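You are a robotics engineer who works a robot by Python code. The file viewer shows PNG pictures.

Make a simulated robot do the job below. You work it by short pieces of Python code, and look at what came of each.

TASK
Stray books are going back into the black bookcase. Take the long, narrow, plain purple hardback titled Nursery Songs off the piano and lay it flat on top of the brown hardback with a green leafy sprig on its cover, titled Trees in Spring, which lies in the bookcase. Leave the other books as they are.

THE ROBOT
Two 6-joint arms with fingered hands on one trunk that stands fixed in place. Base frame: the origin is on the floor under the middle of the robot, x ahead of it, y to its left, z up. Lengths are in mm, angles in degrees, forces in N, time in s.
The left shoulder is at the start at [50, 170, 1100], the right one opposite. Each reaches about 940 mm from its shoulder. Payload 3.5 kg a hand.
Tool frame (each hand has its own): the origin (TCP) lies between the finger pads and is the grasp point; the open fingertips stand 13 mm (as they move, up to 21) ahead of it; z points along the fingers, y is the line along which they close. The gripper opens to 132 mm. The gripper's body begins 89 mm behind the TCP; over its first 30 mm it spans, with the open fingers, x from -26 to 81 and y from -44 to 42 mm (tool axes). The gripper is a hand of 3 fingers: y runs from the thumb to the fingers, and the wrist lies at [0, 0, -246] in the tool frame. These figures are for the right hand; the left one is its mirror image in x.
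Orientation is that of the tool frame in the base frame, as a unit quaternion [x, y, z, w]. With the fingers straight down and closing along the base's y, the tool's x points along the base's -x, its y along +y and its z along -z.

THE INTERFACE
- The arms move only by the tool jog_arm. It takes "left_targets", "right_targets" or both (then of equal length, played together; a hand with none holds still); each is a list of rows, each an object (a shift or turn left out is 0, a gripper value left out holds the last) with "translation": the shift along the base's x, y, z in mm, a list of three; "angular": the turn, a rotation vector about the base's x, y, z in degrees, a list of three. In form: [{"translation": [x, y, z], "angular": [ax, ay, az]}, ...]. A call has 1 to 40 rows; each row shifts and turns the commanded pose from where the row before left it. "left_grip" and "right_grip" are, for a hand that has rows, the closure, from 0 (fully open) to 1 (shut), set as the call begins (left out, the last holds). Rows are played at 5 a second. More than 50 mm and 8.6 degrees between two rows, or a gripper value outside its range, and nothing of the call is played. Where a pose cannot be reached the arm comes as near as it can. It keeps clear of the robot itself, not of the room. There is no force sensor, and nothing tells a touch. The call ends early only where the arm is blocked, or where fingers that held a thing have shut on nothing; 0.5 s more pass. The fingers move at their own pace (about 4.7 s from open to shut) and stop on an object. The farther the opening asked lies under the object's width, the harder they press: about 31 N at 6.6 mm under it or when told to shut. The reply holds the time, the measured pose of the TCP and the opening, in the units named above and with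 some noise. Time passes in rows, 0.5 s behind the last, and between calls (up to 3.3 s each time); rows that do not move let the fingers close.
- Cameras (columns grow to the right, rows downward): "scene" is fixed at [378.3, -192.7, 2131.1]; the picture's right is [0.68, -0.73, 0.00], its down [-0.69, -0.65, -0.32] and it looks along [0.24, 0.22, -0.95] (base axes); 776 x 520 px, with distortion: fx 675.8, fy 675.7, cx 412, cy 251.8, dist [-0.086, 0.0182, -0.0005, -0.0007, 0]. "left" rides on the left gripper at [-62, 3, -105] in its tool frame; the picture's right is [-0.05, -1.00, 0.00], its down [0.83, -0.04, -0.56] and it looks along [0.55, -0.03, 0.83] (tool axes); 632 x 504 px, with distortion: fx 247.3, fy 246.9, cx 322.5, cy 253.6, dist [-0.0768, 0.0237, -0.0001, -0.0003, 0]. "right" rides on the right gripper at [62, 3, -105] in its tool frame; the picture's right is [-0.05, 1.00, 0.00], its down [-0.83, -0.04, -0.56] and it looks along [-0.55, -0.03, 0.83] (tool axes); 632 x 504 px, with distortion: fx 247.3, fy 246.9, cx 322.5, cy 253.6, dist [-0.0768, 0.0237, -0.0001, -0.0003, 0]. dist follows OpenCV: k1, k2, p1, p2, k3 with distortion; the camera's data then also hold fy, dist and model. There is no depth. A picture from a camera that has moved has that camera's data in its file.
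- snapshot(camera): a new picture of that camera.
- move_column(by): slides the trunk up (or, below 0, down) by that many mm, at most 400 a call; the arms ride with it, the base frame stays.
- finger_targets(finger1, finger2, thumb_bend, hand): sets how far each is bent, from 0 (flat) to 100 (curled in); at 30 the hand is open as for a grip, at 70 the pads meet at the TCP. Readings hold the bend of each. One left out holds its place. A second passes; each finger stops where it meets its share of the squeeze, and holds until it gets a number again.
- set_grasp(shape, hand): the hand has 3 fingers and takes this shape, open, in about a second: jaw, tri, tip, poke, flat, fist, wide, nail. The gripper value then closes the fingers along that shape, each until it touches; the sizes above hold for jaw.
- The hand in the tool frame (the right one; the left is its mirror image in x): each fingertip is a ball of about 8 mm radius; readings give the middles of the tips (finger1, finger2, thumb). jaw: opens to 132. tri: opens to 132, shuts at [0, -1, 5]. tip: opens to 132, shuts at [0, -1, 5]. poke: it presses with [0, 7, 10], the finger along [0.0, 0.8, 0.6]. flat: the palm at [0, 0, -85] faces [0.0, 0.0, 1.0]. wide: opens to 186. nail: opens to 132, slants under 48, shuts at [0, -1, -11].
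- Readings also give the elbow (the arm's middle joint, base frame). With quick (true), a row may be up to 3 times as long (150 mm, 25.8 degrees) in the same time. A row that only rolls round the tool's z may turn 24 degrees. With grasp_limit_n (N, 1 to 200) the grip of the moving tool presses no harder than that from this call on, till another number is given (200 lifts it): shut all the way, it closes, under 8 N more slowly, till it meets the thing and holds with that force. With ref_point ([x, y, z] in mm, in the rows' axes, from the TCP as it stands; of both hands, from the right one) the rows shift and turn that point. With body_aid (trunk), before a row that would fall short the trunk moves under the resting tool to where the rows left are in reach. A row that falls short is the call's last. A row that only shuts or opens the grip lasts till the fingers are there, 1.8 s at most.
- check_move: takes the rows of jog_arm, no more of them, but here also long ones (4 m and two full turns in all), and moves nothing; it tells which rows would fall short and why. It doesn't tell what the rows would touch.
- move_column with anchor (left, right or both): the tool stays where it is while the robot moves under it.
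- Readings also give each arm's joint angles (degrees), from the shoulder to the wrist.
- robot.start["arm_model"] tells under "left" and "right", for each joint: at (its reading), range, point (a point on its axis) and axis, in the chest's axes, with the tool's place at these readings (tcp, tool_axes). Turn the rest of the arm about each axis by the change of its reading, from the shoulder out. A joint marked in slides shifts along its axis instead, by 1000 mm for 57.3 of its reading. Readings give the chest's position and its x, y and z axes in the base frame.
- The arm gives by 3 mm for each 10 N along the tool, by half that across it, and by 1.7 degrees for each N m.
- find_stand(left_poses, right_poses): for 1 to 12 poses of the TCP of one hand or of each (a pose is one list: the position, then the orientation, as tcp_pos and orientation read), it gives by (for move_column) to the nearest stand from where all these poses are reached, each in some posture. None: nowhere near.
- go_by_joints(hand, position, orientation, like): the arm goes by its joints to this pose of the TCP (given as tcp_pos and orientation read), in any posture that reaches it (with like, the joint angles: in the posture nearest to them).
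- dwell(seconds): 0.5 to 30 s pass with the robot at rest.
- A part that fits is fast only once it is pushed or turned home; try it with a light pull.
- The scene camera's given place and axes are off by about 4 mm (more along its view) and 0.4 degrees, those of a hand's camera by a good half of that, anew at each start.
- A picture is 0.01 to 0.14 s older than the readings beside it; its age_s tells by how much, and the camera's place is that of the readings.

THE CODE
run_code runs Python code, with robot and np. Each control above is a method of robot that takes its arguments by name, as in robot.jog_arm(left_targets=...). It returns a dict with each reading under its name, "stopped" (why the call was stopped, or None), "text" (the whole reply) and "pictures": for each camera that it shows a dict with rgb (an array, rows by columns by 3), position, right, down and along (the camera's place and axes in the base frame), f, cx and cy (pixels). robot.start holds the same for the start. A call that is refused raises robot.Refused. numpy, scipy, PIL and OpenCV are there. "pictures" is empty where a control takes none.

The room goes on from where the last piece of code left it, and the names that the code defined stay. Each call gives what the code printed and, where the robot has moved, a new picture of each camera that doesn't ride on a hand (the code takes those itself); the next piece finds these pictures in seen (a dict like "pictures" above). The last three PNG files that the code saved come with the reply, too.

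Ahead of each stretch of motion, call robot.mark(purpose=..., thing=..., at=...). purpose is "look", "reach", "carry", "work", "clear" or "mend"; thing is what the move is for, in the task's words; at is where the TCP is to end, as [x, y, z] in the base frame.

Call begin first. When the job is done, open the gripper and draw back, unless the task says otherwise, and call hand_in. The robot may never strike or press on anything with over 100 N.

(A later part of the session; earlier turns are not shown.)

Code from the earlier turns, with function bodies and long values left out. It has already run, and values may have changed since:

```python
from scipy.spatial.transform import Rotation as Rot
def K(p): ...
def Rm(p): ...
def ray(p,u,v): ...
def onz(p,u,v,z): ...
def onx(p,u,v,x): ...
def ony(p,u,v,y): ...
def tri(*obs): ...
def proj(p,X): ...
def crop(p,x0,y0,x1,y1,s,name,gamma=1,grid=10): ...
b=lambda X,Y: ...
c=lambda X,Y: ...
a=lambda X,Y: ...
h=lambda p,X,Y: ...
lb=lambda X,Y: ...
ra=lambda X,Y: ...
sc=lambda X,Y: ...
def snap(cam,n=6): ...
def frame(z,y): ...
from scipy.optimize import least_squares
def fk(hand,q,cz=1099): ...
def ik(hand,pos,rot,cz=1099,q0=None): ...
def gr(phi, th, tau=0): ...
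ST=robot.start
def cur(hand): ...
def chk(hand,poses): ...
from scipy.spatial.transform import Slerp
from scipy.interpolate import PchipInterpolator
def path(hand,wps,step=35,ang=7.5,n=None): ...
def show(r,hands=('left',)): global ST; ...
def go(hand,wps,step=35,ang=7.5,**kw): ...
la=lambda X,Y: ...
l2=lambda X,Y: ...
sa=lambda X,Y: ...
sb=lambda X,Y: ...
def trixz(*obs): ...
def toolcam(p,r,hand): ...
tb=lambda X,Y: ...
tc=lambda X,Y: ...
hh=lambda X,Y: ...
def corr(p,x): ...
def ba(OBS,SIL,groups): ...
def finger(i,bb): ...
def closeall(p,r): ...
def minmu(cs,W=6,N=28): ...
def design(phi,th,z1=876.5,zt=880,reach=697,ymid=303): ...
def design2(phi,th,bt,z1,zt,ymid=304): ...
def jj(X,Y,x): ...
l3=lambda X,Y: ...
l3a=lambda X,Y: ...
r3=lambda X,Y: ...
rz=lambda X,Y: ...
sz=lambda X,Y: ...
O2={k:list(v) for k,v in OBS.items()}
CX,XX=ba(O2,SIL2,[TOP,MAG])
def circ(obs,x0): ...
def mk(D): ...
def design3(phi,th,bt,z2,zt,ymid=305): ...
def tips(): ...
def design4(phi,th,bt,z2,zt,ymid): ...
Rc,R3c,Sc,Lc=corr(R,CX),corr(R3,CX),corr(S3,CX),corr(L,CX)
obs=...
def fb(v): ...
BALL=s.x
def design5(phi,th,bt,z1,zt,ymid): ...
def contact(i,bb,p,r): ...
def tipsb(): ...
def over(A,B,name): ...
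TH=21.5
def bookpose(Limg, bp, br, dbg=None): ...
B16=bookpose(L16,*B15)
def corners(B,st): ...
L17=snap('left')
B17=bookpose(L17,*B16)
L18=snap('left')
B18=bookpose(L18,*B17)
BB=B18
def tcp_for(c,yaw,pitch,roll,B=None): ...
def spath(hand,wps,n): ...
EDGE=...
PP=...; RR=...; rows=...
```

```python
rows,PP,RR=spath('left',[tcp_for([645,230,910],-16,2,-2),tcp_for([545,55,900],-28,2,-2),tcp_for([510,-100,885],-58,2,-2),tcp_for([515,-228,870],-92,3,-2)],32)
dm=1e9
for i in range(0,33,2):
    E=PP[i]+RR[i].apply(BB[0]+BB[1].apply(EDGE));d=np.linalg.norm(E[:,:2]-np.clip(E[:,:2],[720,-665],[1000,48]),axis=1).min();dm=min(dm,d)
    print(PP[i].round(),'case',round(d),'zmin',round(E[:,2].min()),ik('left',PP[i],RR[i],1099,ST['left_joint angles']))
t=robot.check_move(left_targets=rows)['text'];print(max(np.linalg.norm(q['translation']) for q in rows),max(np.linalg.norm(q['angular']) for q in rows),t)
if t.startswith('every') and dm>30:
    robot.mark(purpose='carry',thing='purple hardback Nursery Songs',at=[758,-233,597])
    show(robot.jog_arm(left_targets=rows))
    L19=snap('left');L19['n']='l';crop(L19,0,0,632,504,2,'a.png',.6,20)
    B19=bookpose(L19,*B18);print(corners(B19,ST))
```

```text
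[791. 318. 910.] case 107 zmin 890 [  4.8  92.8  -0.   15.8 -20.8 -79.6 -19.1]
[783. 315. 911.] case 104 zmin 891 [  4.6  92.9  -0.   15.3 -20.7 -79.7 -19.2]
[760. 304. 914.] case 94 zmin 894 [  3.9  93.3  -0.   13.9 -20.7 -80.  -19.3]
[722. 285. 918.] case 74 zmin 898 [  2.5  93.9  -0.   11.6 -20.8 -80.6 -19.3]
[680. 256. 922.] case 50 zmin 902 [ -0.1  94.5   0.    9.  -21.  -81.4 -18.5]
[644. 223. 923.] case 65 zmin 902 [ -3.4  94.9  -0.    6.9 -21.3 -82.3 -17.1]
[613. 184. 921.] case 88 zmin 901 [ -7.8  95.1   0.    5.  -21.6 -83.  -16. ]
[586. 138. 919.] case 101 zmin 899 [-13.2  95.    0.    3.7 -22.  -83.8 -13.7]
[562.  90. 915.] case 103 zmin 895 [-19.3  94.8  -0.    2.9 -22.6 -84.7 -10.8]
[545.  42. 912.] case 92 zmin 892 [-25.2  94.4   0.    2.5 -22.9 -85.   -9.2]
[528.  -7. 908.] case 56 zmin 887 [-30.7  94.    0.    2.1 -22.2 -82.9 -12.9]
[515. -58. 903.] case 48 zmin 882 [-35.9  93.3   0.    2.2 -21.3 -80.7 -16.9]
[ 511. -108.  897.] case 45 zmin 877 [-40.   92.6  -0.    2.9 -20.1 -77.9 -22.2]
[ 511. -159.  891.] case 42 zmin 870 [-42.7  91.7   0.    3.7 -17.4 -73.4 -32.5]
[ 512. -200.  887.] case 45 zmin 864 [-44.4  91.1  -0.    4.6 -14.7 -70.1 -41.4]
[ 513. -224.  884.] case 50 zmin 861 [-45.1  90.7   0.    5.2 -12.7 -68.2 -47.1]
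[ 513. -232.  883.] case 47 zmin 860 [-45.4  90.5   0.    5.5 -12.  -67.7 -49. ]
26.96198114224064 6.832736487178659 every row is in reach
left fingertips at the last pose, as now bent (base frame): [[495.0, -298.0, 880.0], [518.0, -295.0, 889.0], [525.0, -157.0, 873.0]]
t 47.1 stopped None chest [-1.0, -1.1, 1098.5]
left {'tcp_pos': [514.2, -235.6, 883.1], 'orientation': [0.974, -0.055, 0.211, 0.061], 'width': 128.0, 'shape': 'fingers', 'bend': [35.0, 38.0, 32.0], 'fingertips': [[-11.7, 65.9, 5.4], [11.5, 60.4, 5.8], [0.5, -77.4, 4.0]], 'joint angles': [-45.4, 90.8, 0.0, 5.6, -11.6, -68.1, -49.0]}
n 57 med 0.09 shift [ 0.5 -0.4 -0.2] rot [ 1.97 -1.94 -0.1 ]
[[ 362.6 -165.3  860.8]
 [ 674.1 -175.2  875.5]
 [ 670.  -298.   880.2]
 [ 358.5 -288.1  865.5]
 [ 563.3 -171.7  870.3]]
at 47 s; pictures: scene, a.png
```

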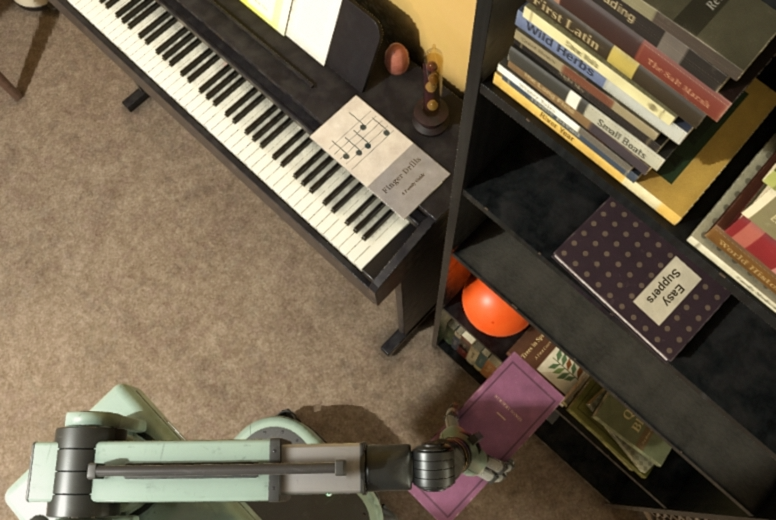

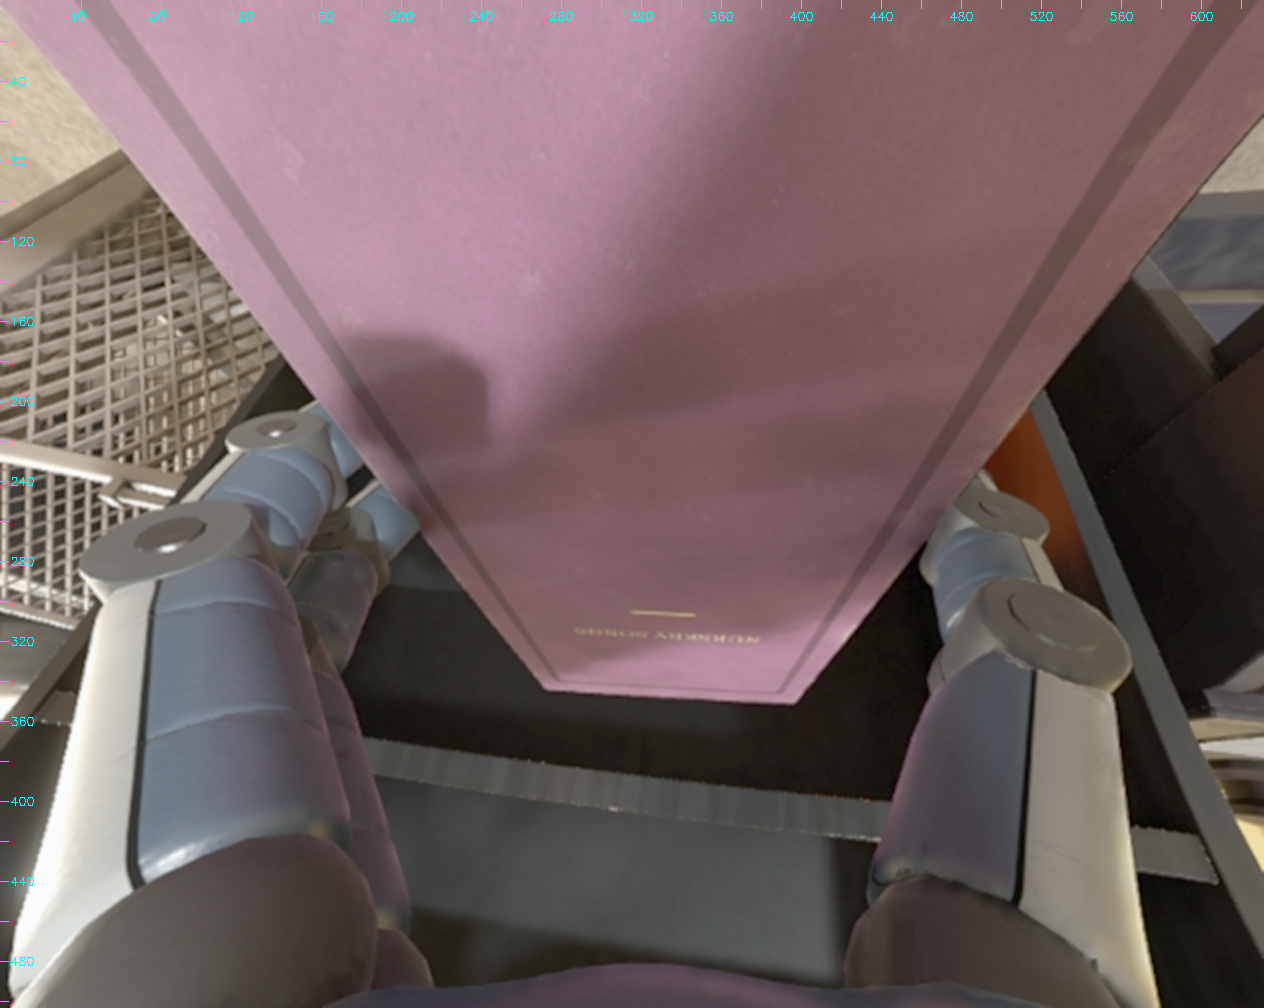

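```python
print(proj(R3c,[[463,-441,745],[548,-564,745],[548,-590,745],[360,-230,590]])*2)
show(robot.move_column(by=-255),('left','right'))
L20=snap('left');L20['n']='l';R20=snap('right');R20['n']='r';ST20=dict(ST)
crop(L20,0,0,632,504,2,'a.png',.6,20);crop(R20,0,0,632,504,2,'b.png',.7,20)
B20=bookpose(L20,*B19);print(corners(B20,ST))
```

```text
[[753.24173502 263.02304224]
 [546.40170106 293.4334553 ]
 [512.6350476  276.8582633 ]
 [959.23493676 250.28401588]]
t 51.2 stopped None chest [0.6, -1.1, 845.5]
left {'tcp_pos': [512.8, -234.4, 629.6], 'orientation': [0.974, -0.055, 0.211, 0.061], 'width': 128.0, 'shape': 'fingers', 'bend': [35.0, 38.0, 32.0], 'fingertips': [[-11.7, 65.9, 5.4], [11.5, 60.4, 5.8], [0.5, -77.4, 4.0]], 'joint angles': [-45.4, 90.7, 0.0, 5.6, -11.7, -68.0, -48.9]}
right {'tcp_pos': [511.2, -499.9, 764.9], 'orientation': [-0.257, 0.966, -0.003, 0.002], 'width': 131.8, 'shape': 'jaw', 'bend': [30.0, 30.0, 30.0], 'fingertips': [[11.5, 73.4, 4.7], [-11.6, 74.2, 5.0], [0.0, -75.0, 4.0]], 'joint angles': [35.5, 106.5, 0.0, 9.7, -0.1, -106.2, -155.3]}
n 58 med 0.03 shift [ 0.5 -0.5 -0.2] rot [ 1.89 -1.97 -0.09]
[[ 361.1 -164.1  607.5]
 [ 672.6 -174.   621.8]
 [ 668.5 -296.8  626.5]
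 [ 357.  -286.9  612.2]
 [ 561.8 -170.5  616.7]]
at 51 s; pictures: scene, a.png, b.png
```

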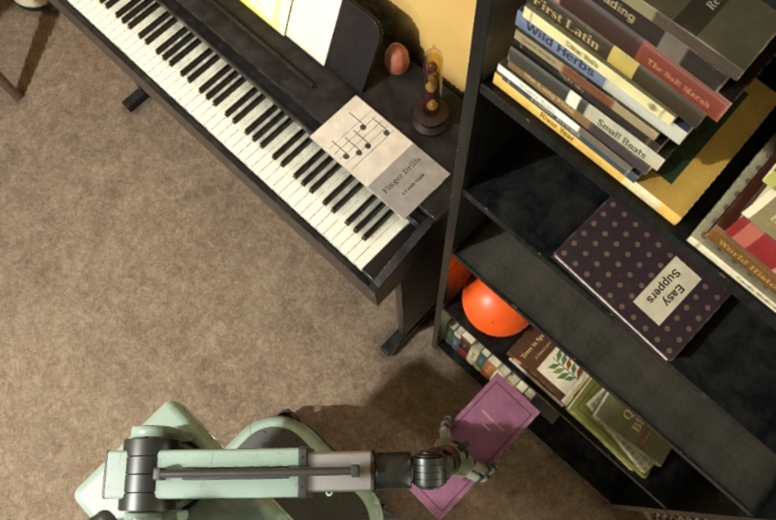

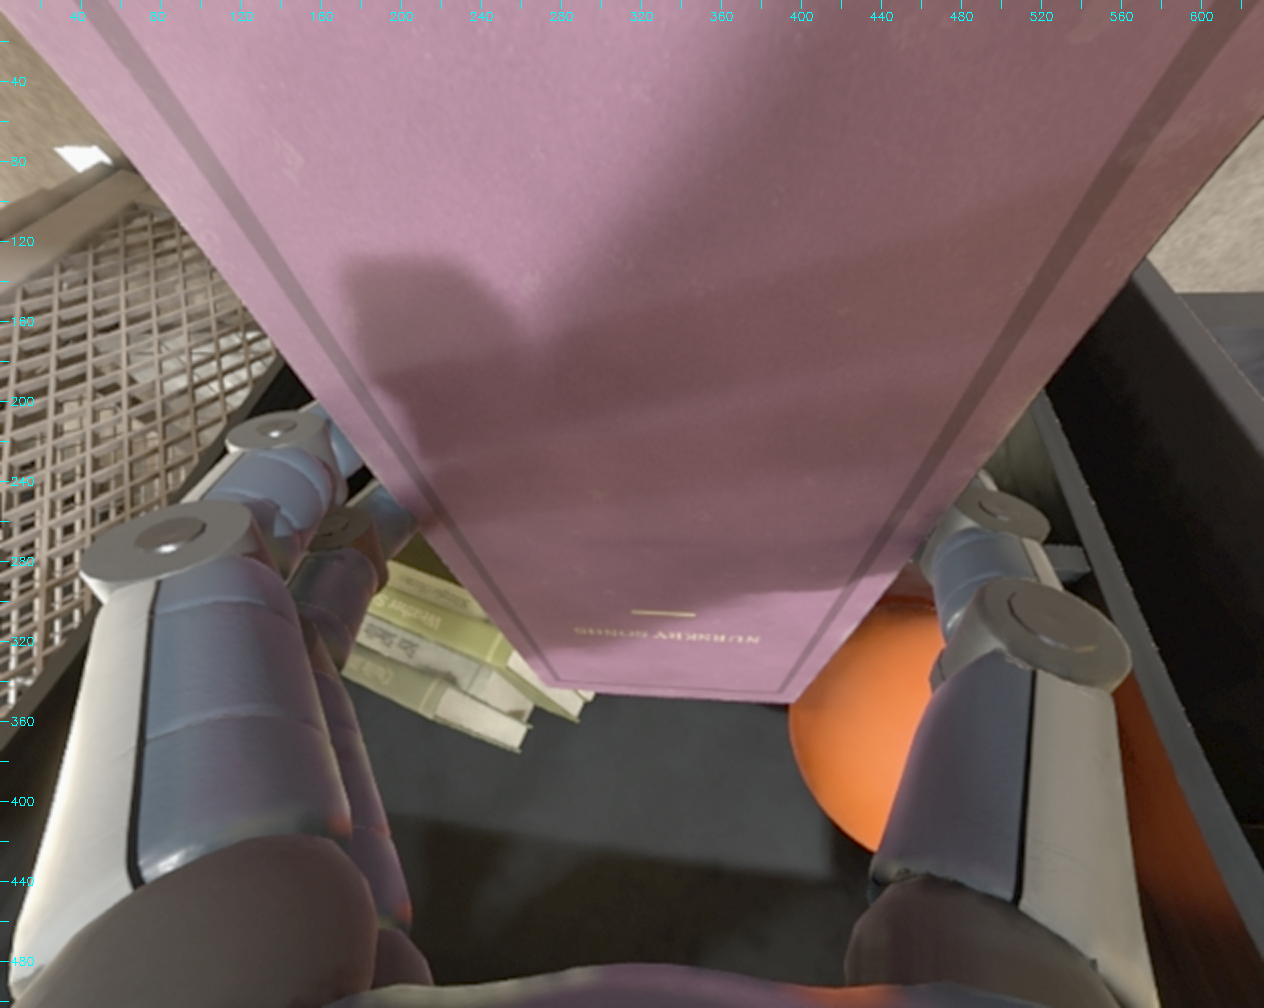

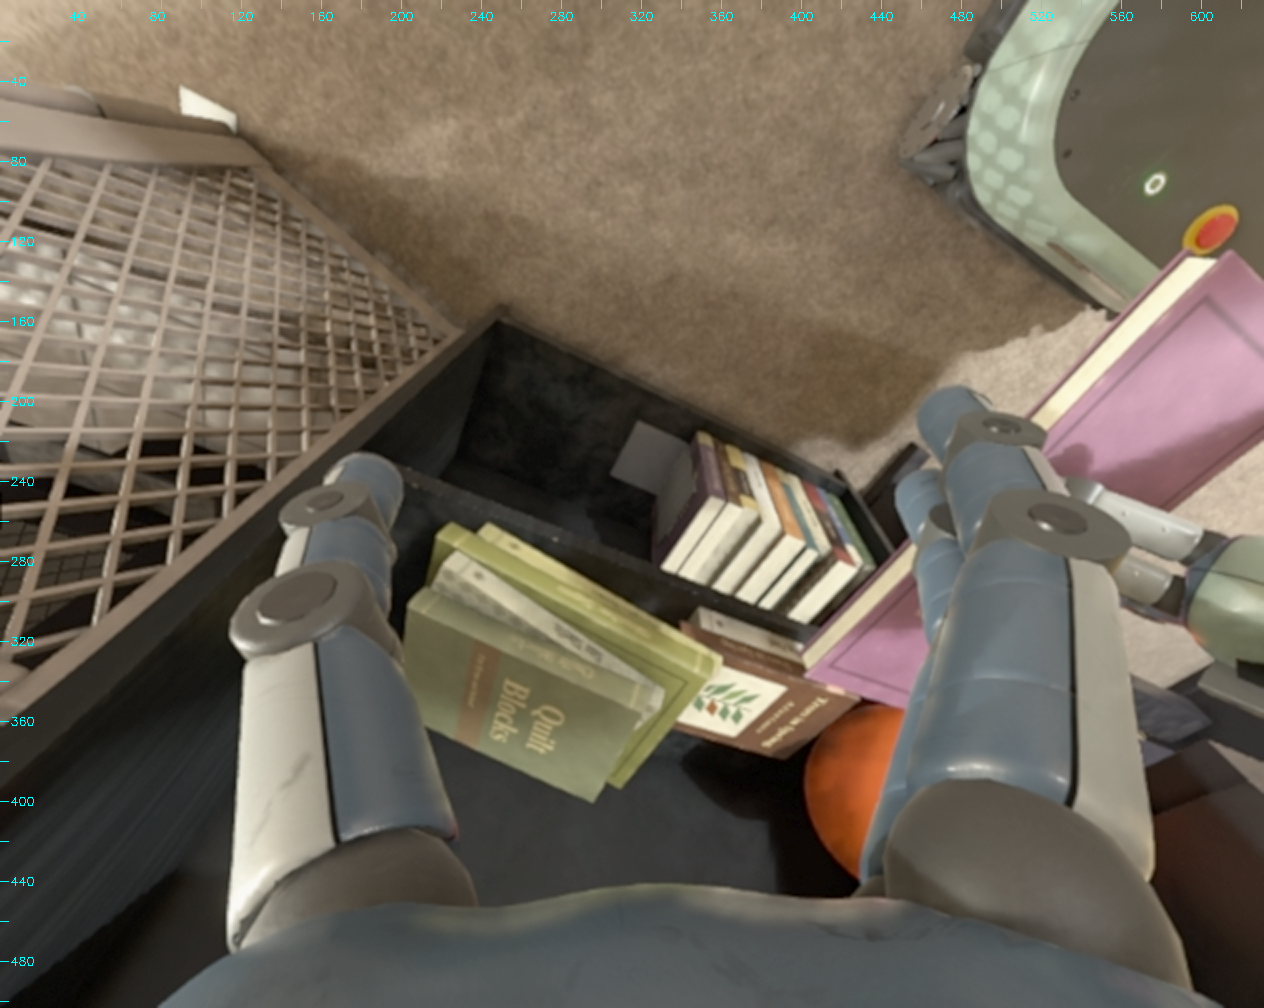

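```python
L20c,R20c=corr(L20,CX),corr(R20,CX)
print('ball residual',[round(np.linalg.norm(np.cross(BALL[:3]-ray(L20c,*hh(*q))[0],ray(L20c,*hh(*q))[1]))-BALL[3],1) for q in [(789,715),(800,778),(835,828),(875,855),(900,595)]])
for k in ('panel','panel2','b_nl','b_fl','ol_in','ol_n','ol_f','pg_n'): print(k,XX[k].round(),(proj(R20c,XX[k])*2+1).round(1),(proj(L20c,XX[k])*2+1).round(1))
crop(R20,320,290,470,400,8,'a.png',.7,10)
crop(L20,200,280,420,390,6,'b.png',.6,10)
p,r=cur('left');cc=p+r.apply(B20[0]+B20[1].apply([[61.5,156,0],[61.5,156,TH],[61.5,-156,0],[61.5,-156,TH],[50.7,-139,TH],[50.7,139,TH]]));print((proj(R20c,cc)*2+1).round(1))
print('shelf underside',onx(corr(L19,CX),*hh(640,773),722),'back wall',onz(corr(L19,CX),*hh(640,880),1e3))
```

```text
ball residual [np.float64(0.3), np.float64(3.4), np.float64(4.0), np.float64(2.5), np.float64(3.1)]
panel [ 751. -231.  582.] [[789.6 688.5]] [[687.7 630. ]]
panel2 [ 844. -231.  582.] [[736. 738.]] [[689.9 665.9]]
b_nl [ 735. -154.  579.] [[861.4 698. ]] [[805.7 626.7]]
b_fl [ 860. -155.  580.] [[785.3 760. ]] [[777.5 675.9]]
ol_in [ 737. -353.  623.] [[687.1 681.6]] [[499.1 667.6]]
ol_n [ 718. -339.  623.] [[714.2 673.1]] [[509.1 662.1]]
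ol_f [ 908. -331.  632.] [[621.3 791. ]] [[580.9 726.1]]
pg_n [ 730. -318.  590.] [[723.6 656.2]] [[555.9 621.3]]
[[ 797.1  654.8]
 [ 805.9  678.2]
 [1187.6  249.4]
 [1239.   252.1]
 [1210.9  301.7]
 [ 832.6  667.8]]
shelf underside [ 722.         -249.96295604  931.34972564] back wall [ 899.42221304 -259.79672051 1000.        ]
at 51 s; pictures: a.png, b.png
```

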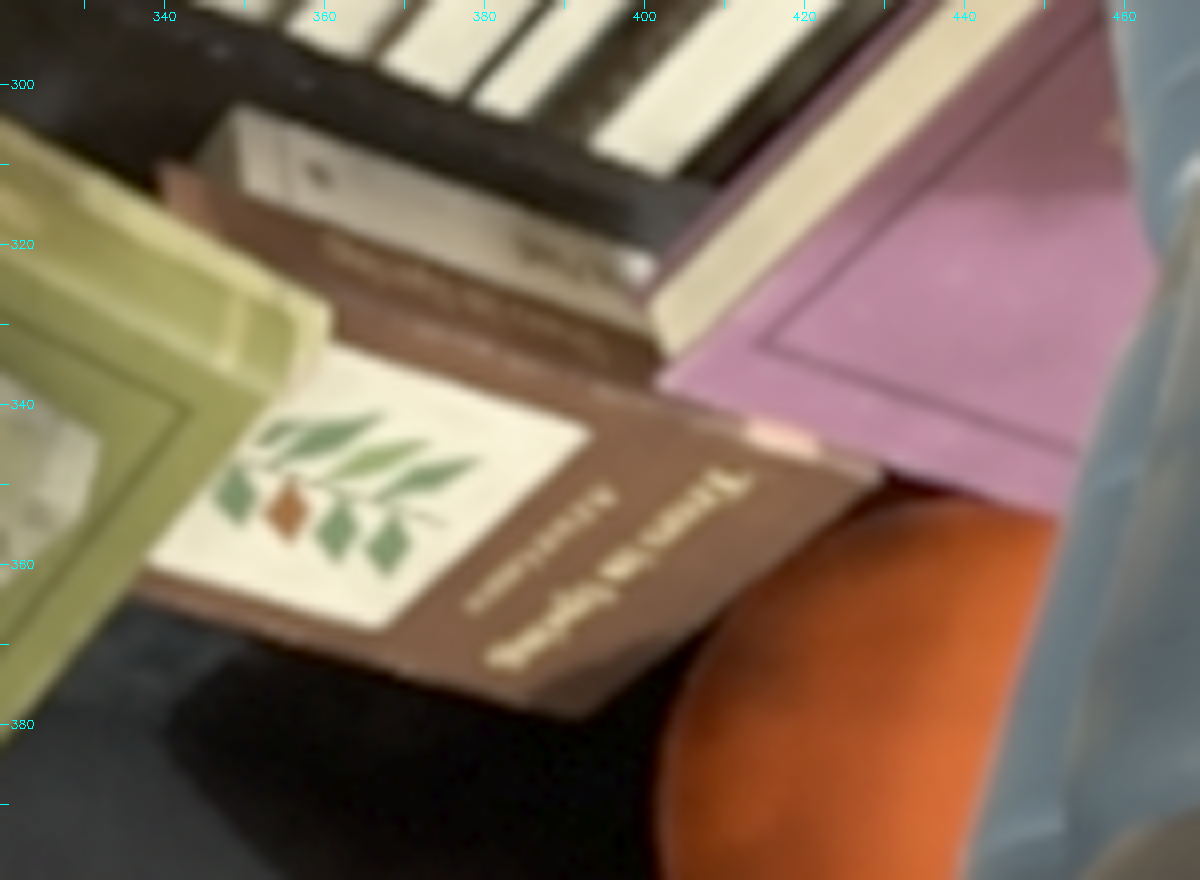

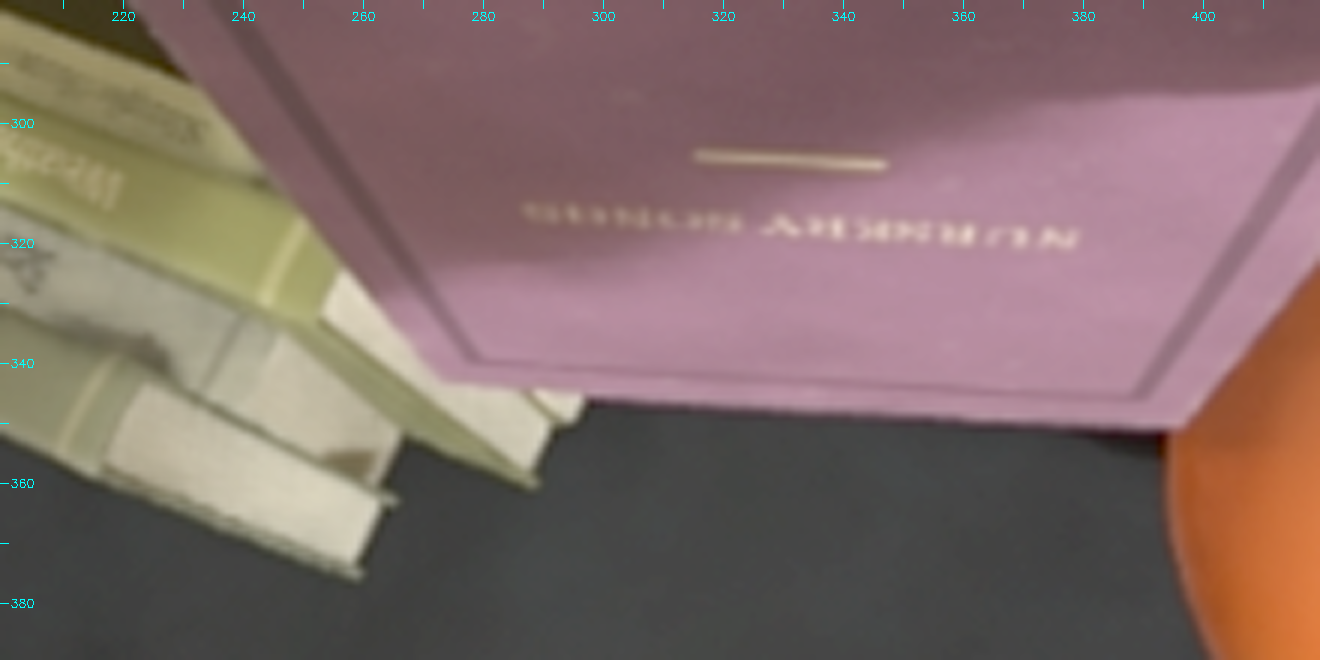

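```python
r20=lambda X,Y:(R20,320+X/8-.5,290+Y/8-.5)
l20=lambda X,Y:(L20,200+X/6-.5,280+Y/6-.5)
def ctri(*o): return tri(*[(corr(p,CX),u,v) for p,u,v in o])
for k,ex in [('panel',[r20(590,432)]),('panel2',[r20(378,630)]),('b_nl',[r20(888,470)]),('b_fl',[r20(575,718)]),('red',[r20(286,513)]),('leaf',[r20(482,456)]),('ol_in',[r20(188,408)]),('ol_n',[r20(283,390),l20(320,322)]),('ol_f',[h(R20,619,788),l20(538,487)])]:
    print(k,ctri(*O2[k],*ex))
print('low book far top corner',onx(L20c,*l20(575,422)[1:],910))
ob2=obs+[(L20c,*hh(*q)) for q in [(789,715),(800,778),(835,828),(875,855),(900,595)]]+[(R20c,*r20(*q)[1:]) for q in [(657,790),(690,650),(800,535)]]
s=least_squares(lambda v:[np.linalg.norm(np.cross(v[:3]-ray(*o)[0],ray(*o)[1]))-v[3] for o in ob2],BALL);BALL=s.x;print(BALL.round(1),s.fun.round(1))
BB=B20
FP=np.array([[-11.7,65.9,5.4],[-12,66,-19],[-12,58,-52],[11.5,60.4,5.8],[12,63,-19],[.5,-77.4,4],[0,-71,-20],[0,-61,-52]])
def clear(c,yw,pt,rl):
    p,r=tcp_for(c,yw,pt,rl);w=p+r.apply([0,0,-246]);F=p+r.apply(FP)
    E=p+r.apply(BB[0]+BB[1].apply(np.vstack([EDGE,EDGE+[0,0,TH]])));m=(E[:,0]>715)
    sy=lambda Q:Q[:,1]-(-319-np.maximum(Q[:,2]-590,0)*.33)
    n=(r*BB[1]).apply([0,0,1]);zb=lambda x,y:c[2]-(n[0]*(x-c[0])+n[1]*(y-c[1]))/n[2]
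    print(c,yw,pt,rl,'reach',np.linalg.norm(w-[50.5,169,845.5]).round(1),'ball: book',(np.linalg.norm(E-BALL[:3],axis=1).min()-BALL[3]).round(1),'thumb',(np.linalg.norm(F[5:]-BALL[:3],axis=1)-BALL[3]-10).round(1),'stack: book',sy(E[m]).min().round(1),'fing',(sy(F[:5])-9).min().round(1),'low pts f1,th',(F[[0,5],2]-8.6).round(1),'edge z',round(zb(738,c[1]+60),1),round(zb(738,c[1]-60),1))
for a_ in [([760,-229,586],-92,8,-1),([762,-228,586],-93,8,-1),([758,-228,586],-93,7,-1),([764,-228,587],-93,8.5,-1),([760,-228,598],-93,8,-1),([700,-228,606],-93,7,-1),([650,-229,610],-92,6,-1)]: clear(*a_)
```

```text
panel (array([ 750.8, -231.4,  581.3]), [0.9, 0.5, 0.0, 1.1, 1.4])
panel2 (array([ 845.2, -231.1,  581.1]), [0.2, 0.7, 0.8])
b_nl (array([ 735.1, -154. ,  578.8]), [1.3, 0.8, 0.5])
b_fl (array([ 861.3, -155.4,  579.3]), [0.9, 0.7, 0.9])
red (array([ 810.6, -280. ,  581. ]), [0.9, 0.6, 0.2, 0.9])
leaf (array([ 771.8, -249.6,  580.5]), [0.8, 0.2, 0.6, 0.6, 0.2])
ol_in (array([ 737.2, -352.6,  623.3]), [0.8, 0.6, 0.5, 0.1])
ol_n (array([ 718.2, -339.6,  626. ]), [1.1, 2.1, 1.7, 2.7, 0.6])
ol_f (array([ 909.6, -331.9,  628.9]), [0.6, 2.1, 0.9, 1.5])
low book far top corner [ 910.         -324.91368307  607.30247836]
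[810.6 -63.6 620.8  90.3] [-1.8 -4.2 -1.  -0.6 -1.4  1.2  1.2  0.7 -0.6  1.3 -0.4 -0.1 -0.7  0.5
 -0.6 -0.2 -2.3 -0.7  2.1  2.8  1.3  3.  -0.8  0.6  0.3]
[760, -229, 586] -92 8 -1 reach 694.7 ball: book 15.2 thumb [ 6.3 10.8 25.7] stack: book 27.9 fing 12.8 low pts f1,th [583.4 581.5] edge z 581.6 584.3
[762, -228, 586] -93 8 -1 reach 695.2 ball: book 15.0 thumb [ 4.3  8.4 22.9] stack: book 27.7 fing 14.1 low pts f1,th [583.4 581.5] edge z 581.2 584.2
[758, -228, 586] -93 7 -1 reach 695.1 ball: book 15.1 thumb [ 5.9 10.1 24.7] stack: book 26.8 fing 14.2 low pts f1,th [583.7 581.3] edge z 582.1 585.0
[764, -228, 587] -93 8.5 -1 reach 695.2 ball: book 14.9 thumb [ 3.4  7.5 22.2] stack: book 28.5 fing 14.4 low pts f1,th [584.3 582.5] edge z 581.6 584.7
[760, -228, 598] -93 8 -1 reach 693.0 ball: book 14.8 thumb [ 2.2  8.9 26.3] stack: book 31.7 fing 18.1 low pts f1,th [595.4 593.5] edge z 593.4 596.4
[700, -228, 606] -93 7 -1 reach 646.0 ball: book 18.4 thumb [36.  47.4 68. ] stack: book 33.4 fing 20.8 low pts f1,th [603.7 601.3] edge z 609.2 612.1
[650, -229, 610] -92 6 -1 reach 610.3 ball: book 19.2 thumb [ 77.   89.6 110.3] stack: book 35.5 fing 20.9 low pts f1,th [608.  605.2] edge z 617.9 620.5
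at 51 s; pictures: none, as the robot has not moved
```

```python
def sgo(hand,wps,n,**kw):
    rows,_,_=spath(hand,wps,n);t=robot.check_move(**{hand+'_targets':rows})['text']
    if not t.startswith('every row'): print('NOT MOVED',t);return False
    show(robot.jog_arm(**{hand+'_targets':rows},**kw),(hand,));return True
clear([758,-232.5,585.5],-92.5,8,-1);clear([758,-233,593],-92.5,8,-1)
sgo('left',[tcp_for([620,-233,608],-92.3,6,-1.5),tcp_for([722,-234,599],-92.5,8,-1)],14)
L21=snap('left');L21['n']='l';R21=snap('right');R21['n']='r';ST21=dict(ST)
B21=bookpose(L21,*B20);print(corners(B21,ST));tips()
crop(L21,0,0,632,504,2,'a.png',.6,20);crop(R21,280,250,500,430,6,'b.png',.7,10)
```

```text
[758, -232.5, 585.5] -92.5 8 -1 reach 694.6 ball: book 19.2 thumb [10.1 14.6 29.2] stack: book 24.0 fing 9.3 low pts f1,th [582.9 581. ] edge z 581.3 584.1
[758, -233, 593] -92.5 8 -1 reach 694.5 ball: book 19.4 thumb [ 8.7 14.6 30.8] stack: book 25.8 fing 11.3 low pts f1,th [590.4 588.5] edge z 588.8 591.6
t 54.5 stopped None chest [0.8, -1.1, 845.5]
left {'tcp_pos': [719.6, -236.9, 609.7], 'orientation': [0.963, -0.067, 0.257, 0.052], 'width': 128.0, 'shape': 'fingers', 'bend': [35.0, 38.0, 32.0], 'fingertips': [[-11.7, 65.9, 5.4], [11.5, 60.4, 5.8], [0.5, -77.4, 4.0]], 'joint angles': [-34.2, 88.0, 0.0, 13.9, -10.9, -59.4, -60.5]}
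n 43 med 0.38 shift [-7.4 -6.7  2.3] rot [  1.68 -23.13  -0.24]
[[ 568.3 -160.9  554.8]
 [ 877.  -175.1  597.8]
 [ 865.4 -288.5  643.9]
 [ 556.7 -274.3  601. ]
 [ 767.2 -170.   582.5]]
[[ 701.9 -301.4  603.5]
 [ 722.9 -298.4  614.4]
 [ 734.  -161.2  601.4]]
at 55 s; pictures: scene, a.png, b.png
```

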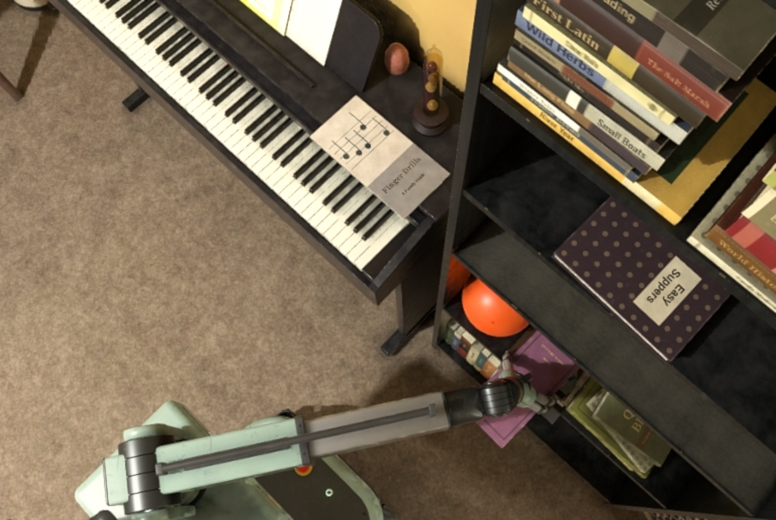

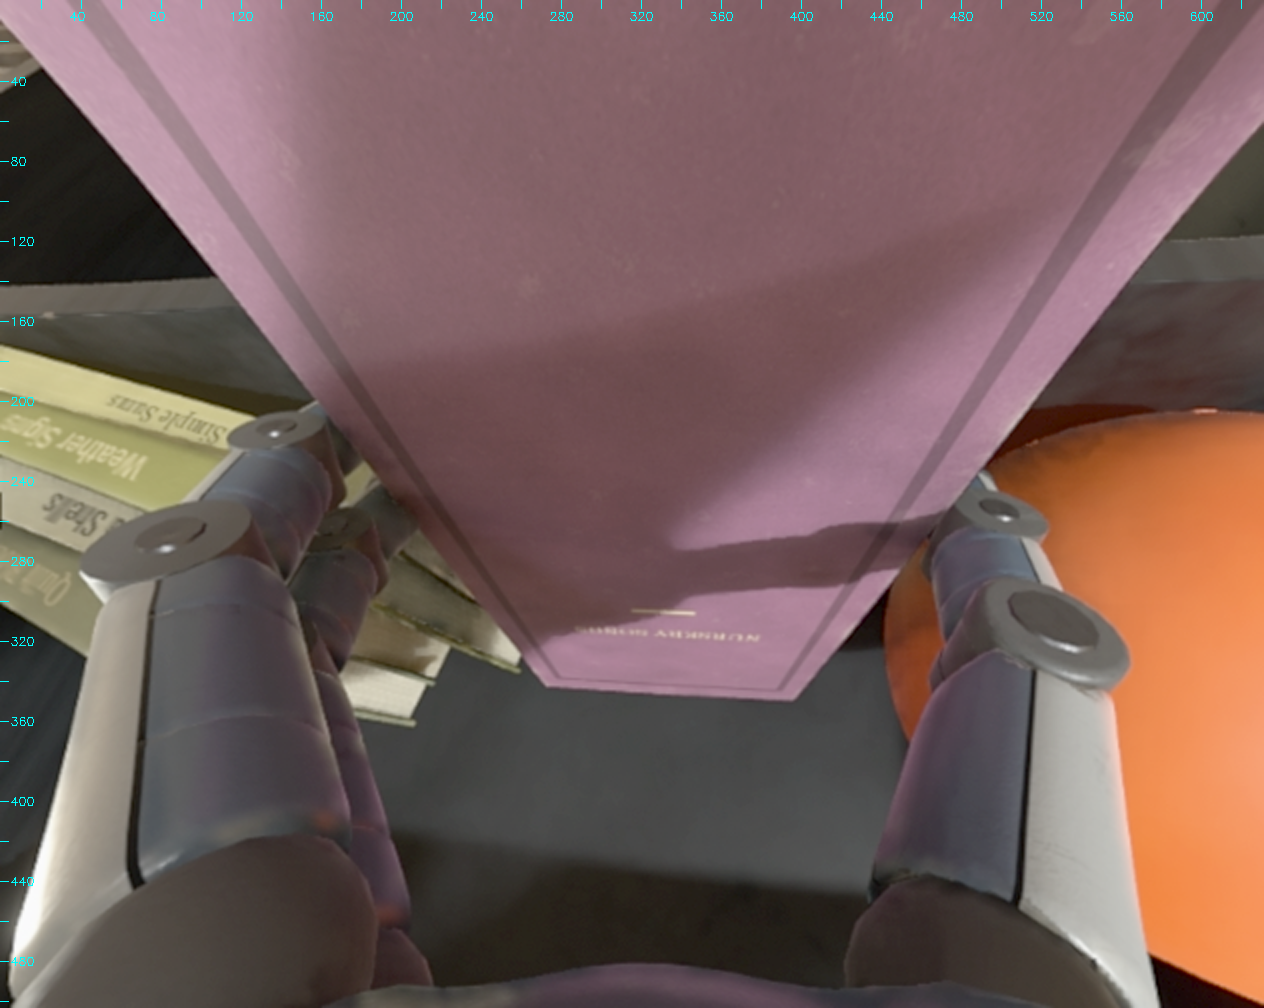

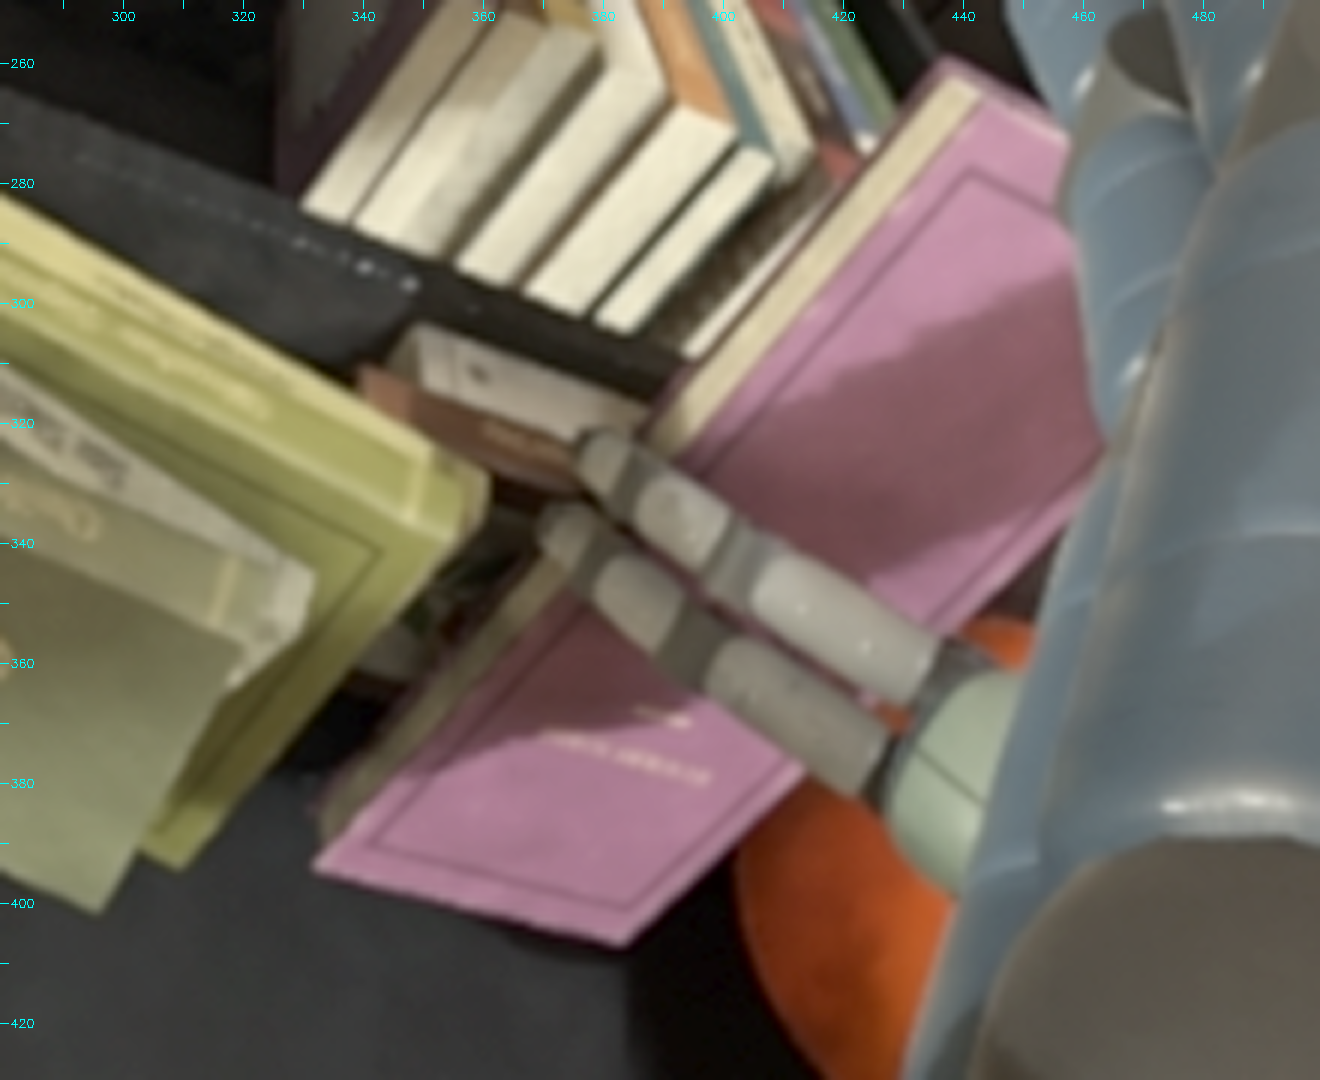

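```python
L21c=corr(L21,CX)
br_=[round(np.linalg.norm(np.cross(BALL[:3]-ray(L21c,*hh(*q))[0],ray(L21c,*hh(*q))[1]))-BALL[3],1) for q in [(884,630),(895,705),(908,743),(1060,432),(1200,412),(1160,955),(1263,1005)]];print('ball residual',br_)
BB=(B20[0],B20[1]*Rot.from_euler('x',-.5,degrees=True))
clear([758,-232.5,585.5],-92.5,7.5,-1)
if max(br_[:3])<4:
    sgo('left',[tcp_for([750,-233,592],-92.5,7.5,-1),tcp_for([758,-232.5,585.5],-92.5,7.5,-1)],8)
    L22=snap('left');L22['n']='l';R22=snap('right');R22['n']='r';ST22=dict(ST)
    print(corners(BB,ST));tips();print(robot.check_move(left_targets=[{'translation':[0,0,0]}])['text'])
    crop(L22,0,0,632,504,2,'a.png',.6,20);crop(R22,280,250,500,430,6,'b.png',.55,10)
```

```text
ball residual [np.float64(-3.2), np.float64(-2.4), np.float64(-1.1), np.float64(-6.5), np.float64(-6.2), np.float64(-0.2), np.float64(0.8)]
[758, -232.5, 585.5] -92.5 7.5 -1 reach 694.6 ball: book 19.2 thumb [10.1 14.6 29.2] stack: book 23.9 fing 9.3 low pts f1,th [582.9 581. ] edge z 581.5 584.3
t 56.4 stopped None chest [0.9, -1.1, 845.5]
left {'tcp_pos': [753.7, -237.3, 599.5], 'orientation': [0.963, -0.067, 0.257, 0.052], 'width': 128.0, 'shape': 'fingers', 'bend': [35.0, 38.0, 32.0], 'fingertips': [[-11.7, 65.9, 5.4], [11.5, 60.4, 5.8], [0.5, -77.4, 4.0]], 'joint angles': [-32.7, 87.3, 0.0, 15.7, -10.1, -58.4, -62.2]}
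[[ 605.7 -164.2  565.4]
 [ 914.6 -179.3  606.8]
 [ 908.3 -302.2  609.1]
 [ 599.4 -287.   567.7]
 [ 804.7 -174.   592. ]]
[[ 736.  -301.8  593.3]
 [ 757.  -298.8  604.2]
 [ 768.1 -161.6  591.2]]
every row is in reach
left fingertips at the last pose, as now bent (base frame): [[737.0, -302.0, 592.0], [758.0, -299.0, 603.0], [767.0, -161.0, 591.0]]
at 56 s; pictures: scene, a.png, b.png
```

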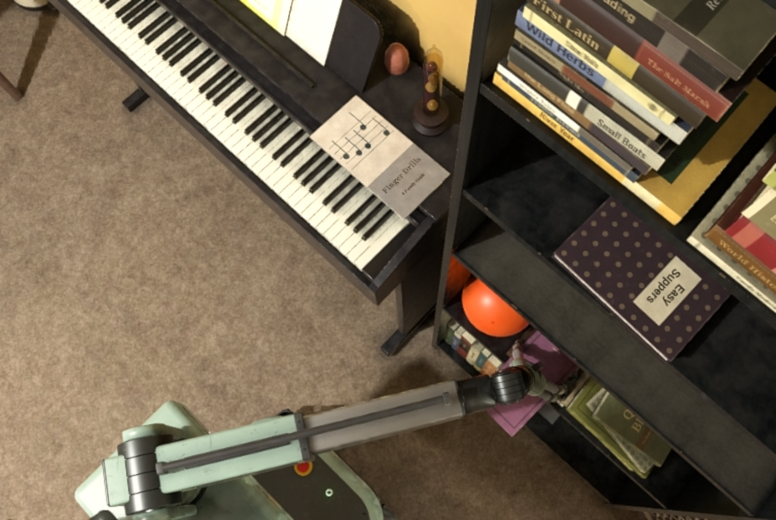

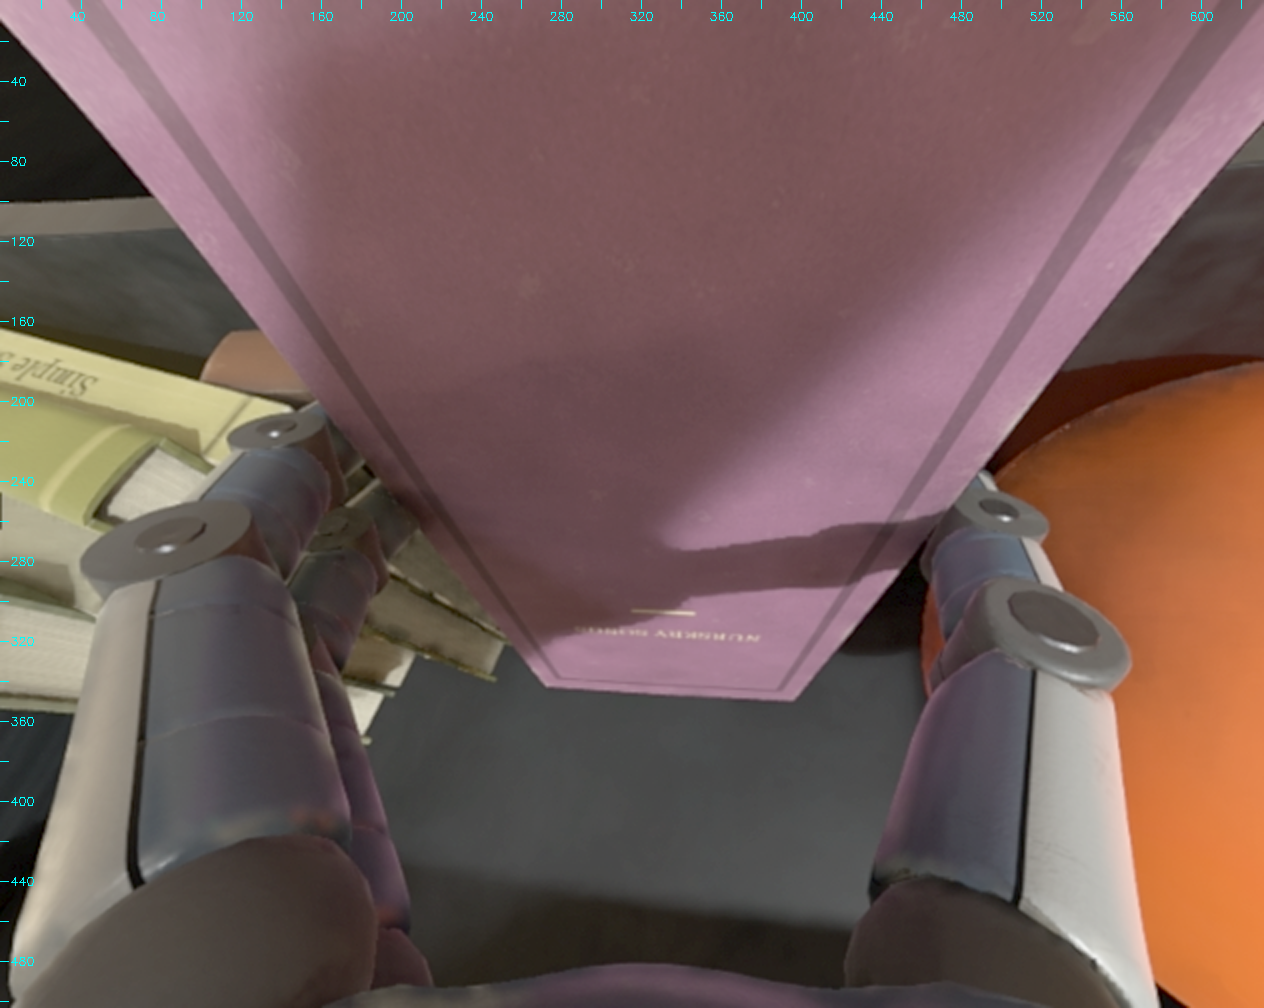

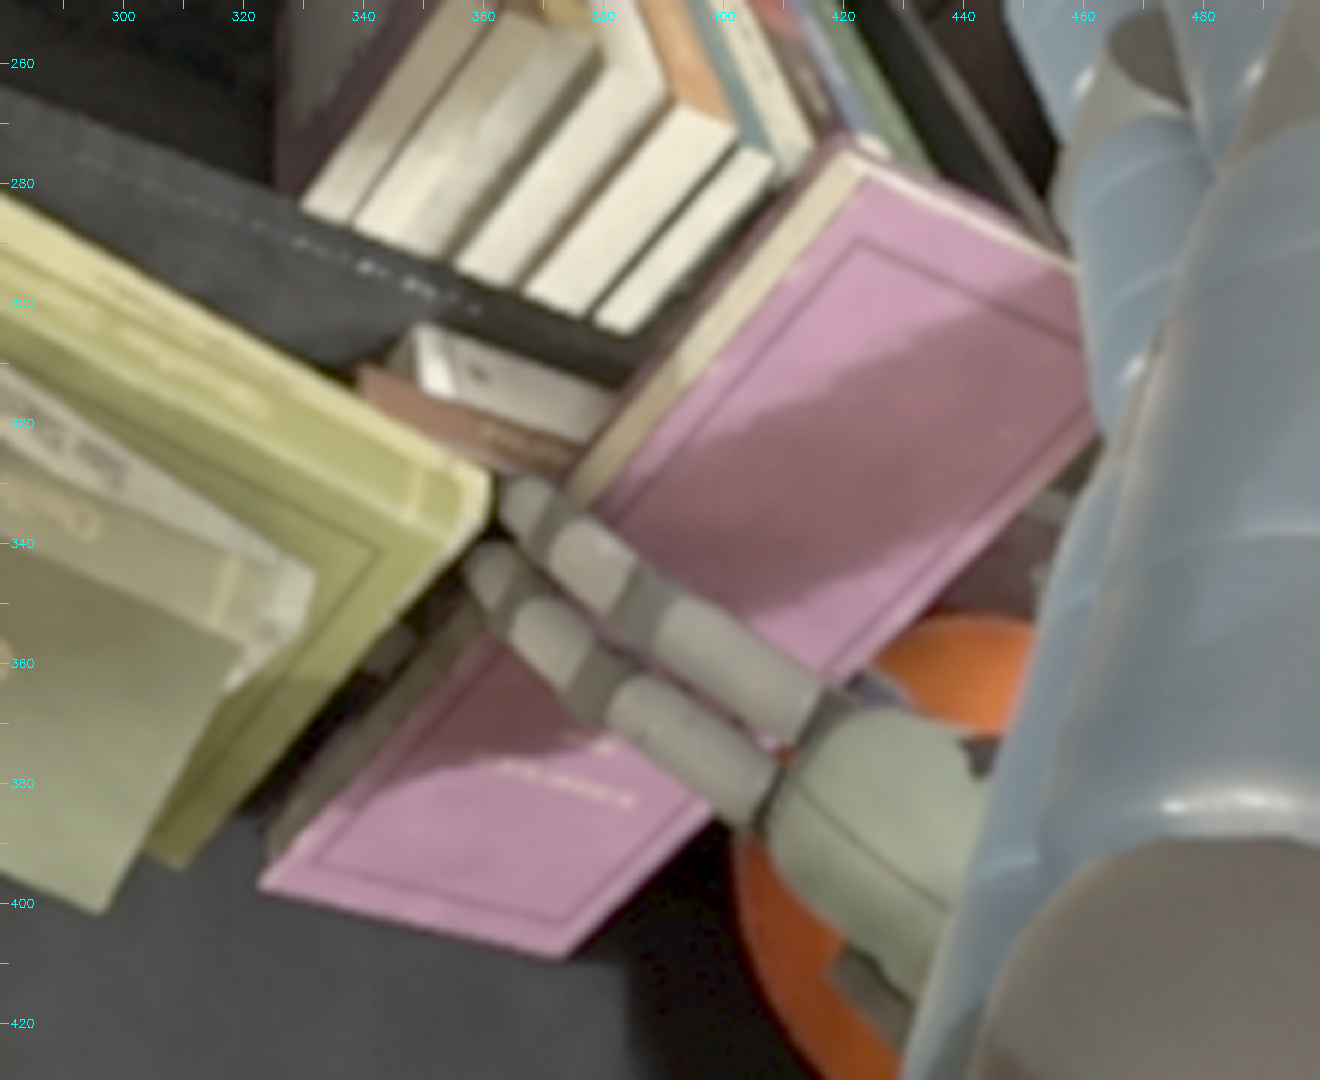

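```python
rows=[{'translation':[1.5,.3,-1.6]},{'translation':[1,0,-1.4]}]
t=robot.check_move(left_targets=rows)['text'];print(t)
if not t.startswith('every'): rows=[{'translation':[0,0,-1.6]},{'translation':[0,0,-1.4]}]
show(robot.jog_arm(left_targets=rows));tips();C=corners(BB,ST);print(C,C[:4].mean(0))
L23=snap('left');L23['n']='l';crop(L23,0,0,632,504,2,'c.png',.6,20)
if C[:4,0].mean()>755 and ST['stopped'] is None:
    robot.mark(purpose='clear',thing='purple hardback Nursery Songs',at=[755,-237,596])
    show(robot.finger_targets(finger1=32,finger2=35,thumb_bend=21,hand='left'));tips()
    L24=snap('left');L24['n']='l';R24=snap('right');R24['n']='r';ST24=dict(ST)
    crop(L24,0,0,632,504,2,'a.png',.6,20);crop(R24,280,250,500,430,6,'b.png',.55,10)
```

```text
every row is in reach
left fingertips at the last pose, as now bent (base frame): [[739.0, -301.0, 589.0], [761.0, -299.0, 600.0], [770.0, -161.0, 588.0]]
t 57.4 stopped None chest [0.6, -1.1, 845.6]
left {'tcp_pos': [756.1, -236.2, 596.1], 'orientation': [0.963, -0.067, 0.258, 0.048], 'width': 129.0, 'shape': 'fingers', 'bend': [35.0, 38.0, 32.0], 'fingertips': [[-11.7, 65.9, 5.4], [11.5, 60.4, 5.8], [0.5, -77.4, 4.0]], 'joint angles': [-32.6, 87.1, 0.0, 15.8, -10.5, -58.4, -62.2]}
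[[ 738.6 -300.7  589.4]
 [ 759.5 -297.7  600.4]
 [ 770.4 -160.4  588.4]]
[[ 608.  -163.2  562.2]
 [ 916.8 -177.9  604.2]
 [ 910.8 -300.8  605.6]
 [ 602.  -286.   563.5]
 [ 807.  -172.7  589.3]] [ 759.4   -231.975  583.875]
t 58.4 stopped None chest [0.6, -1.0, 845.5]
left {'tcp_pos': [756.9, -235.2, 596.6], 'orientation': [0.963, -0.067, 0.258, 0.049], 'width': 142.1, 'shape': 'fingers', 'bend': [32.0, 35.0, 26.0], 'fingertips': [[-11.6, 71.6, 4.5], [12.0, 65.3, 6.3], [0.4, -86.1, -1.0]], 'joint angles': [-32.5, 87.1, 0.0, 15.8, -10.3, -58.2, -62.3]}
[[ 738.1 -305.2  591.2]
 [ 760.2 -301.7  601.1]
 [ 770.  -150.2  592.5]]
at 58 s; pictures: scene, c.png, a.png, b.png
```

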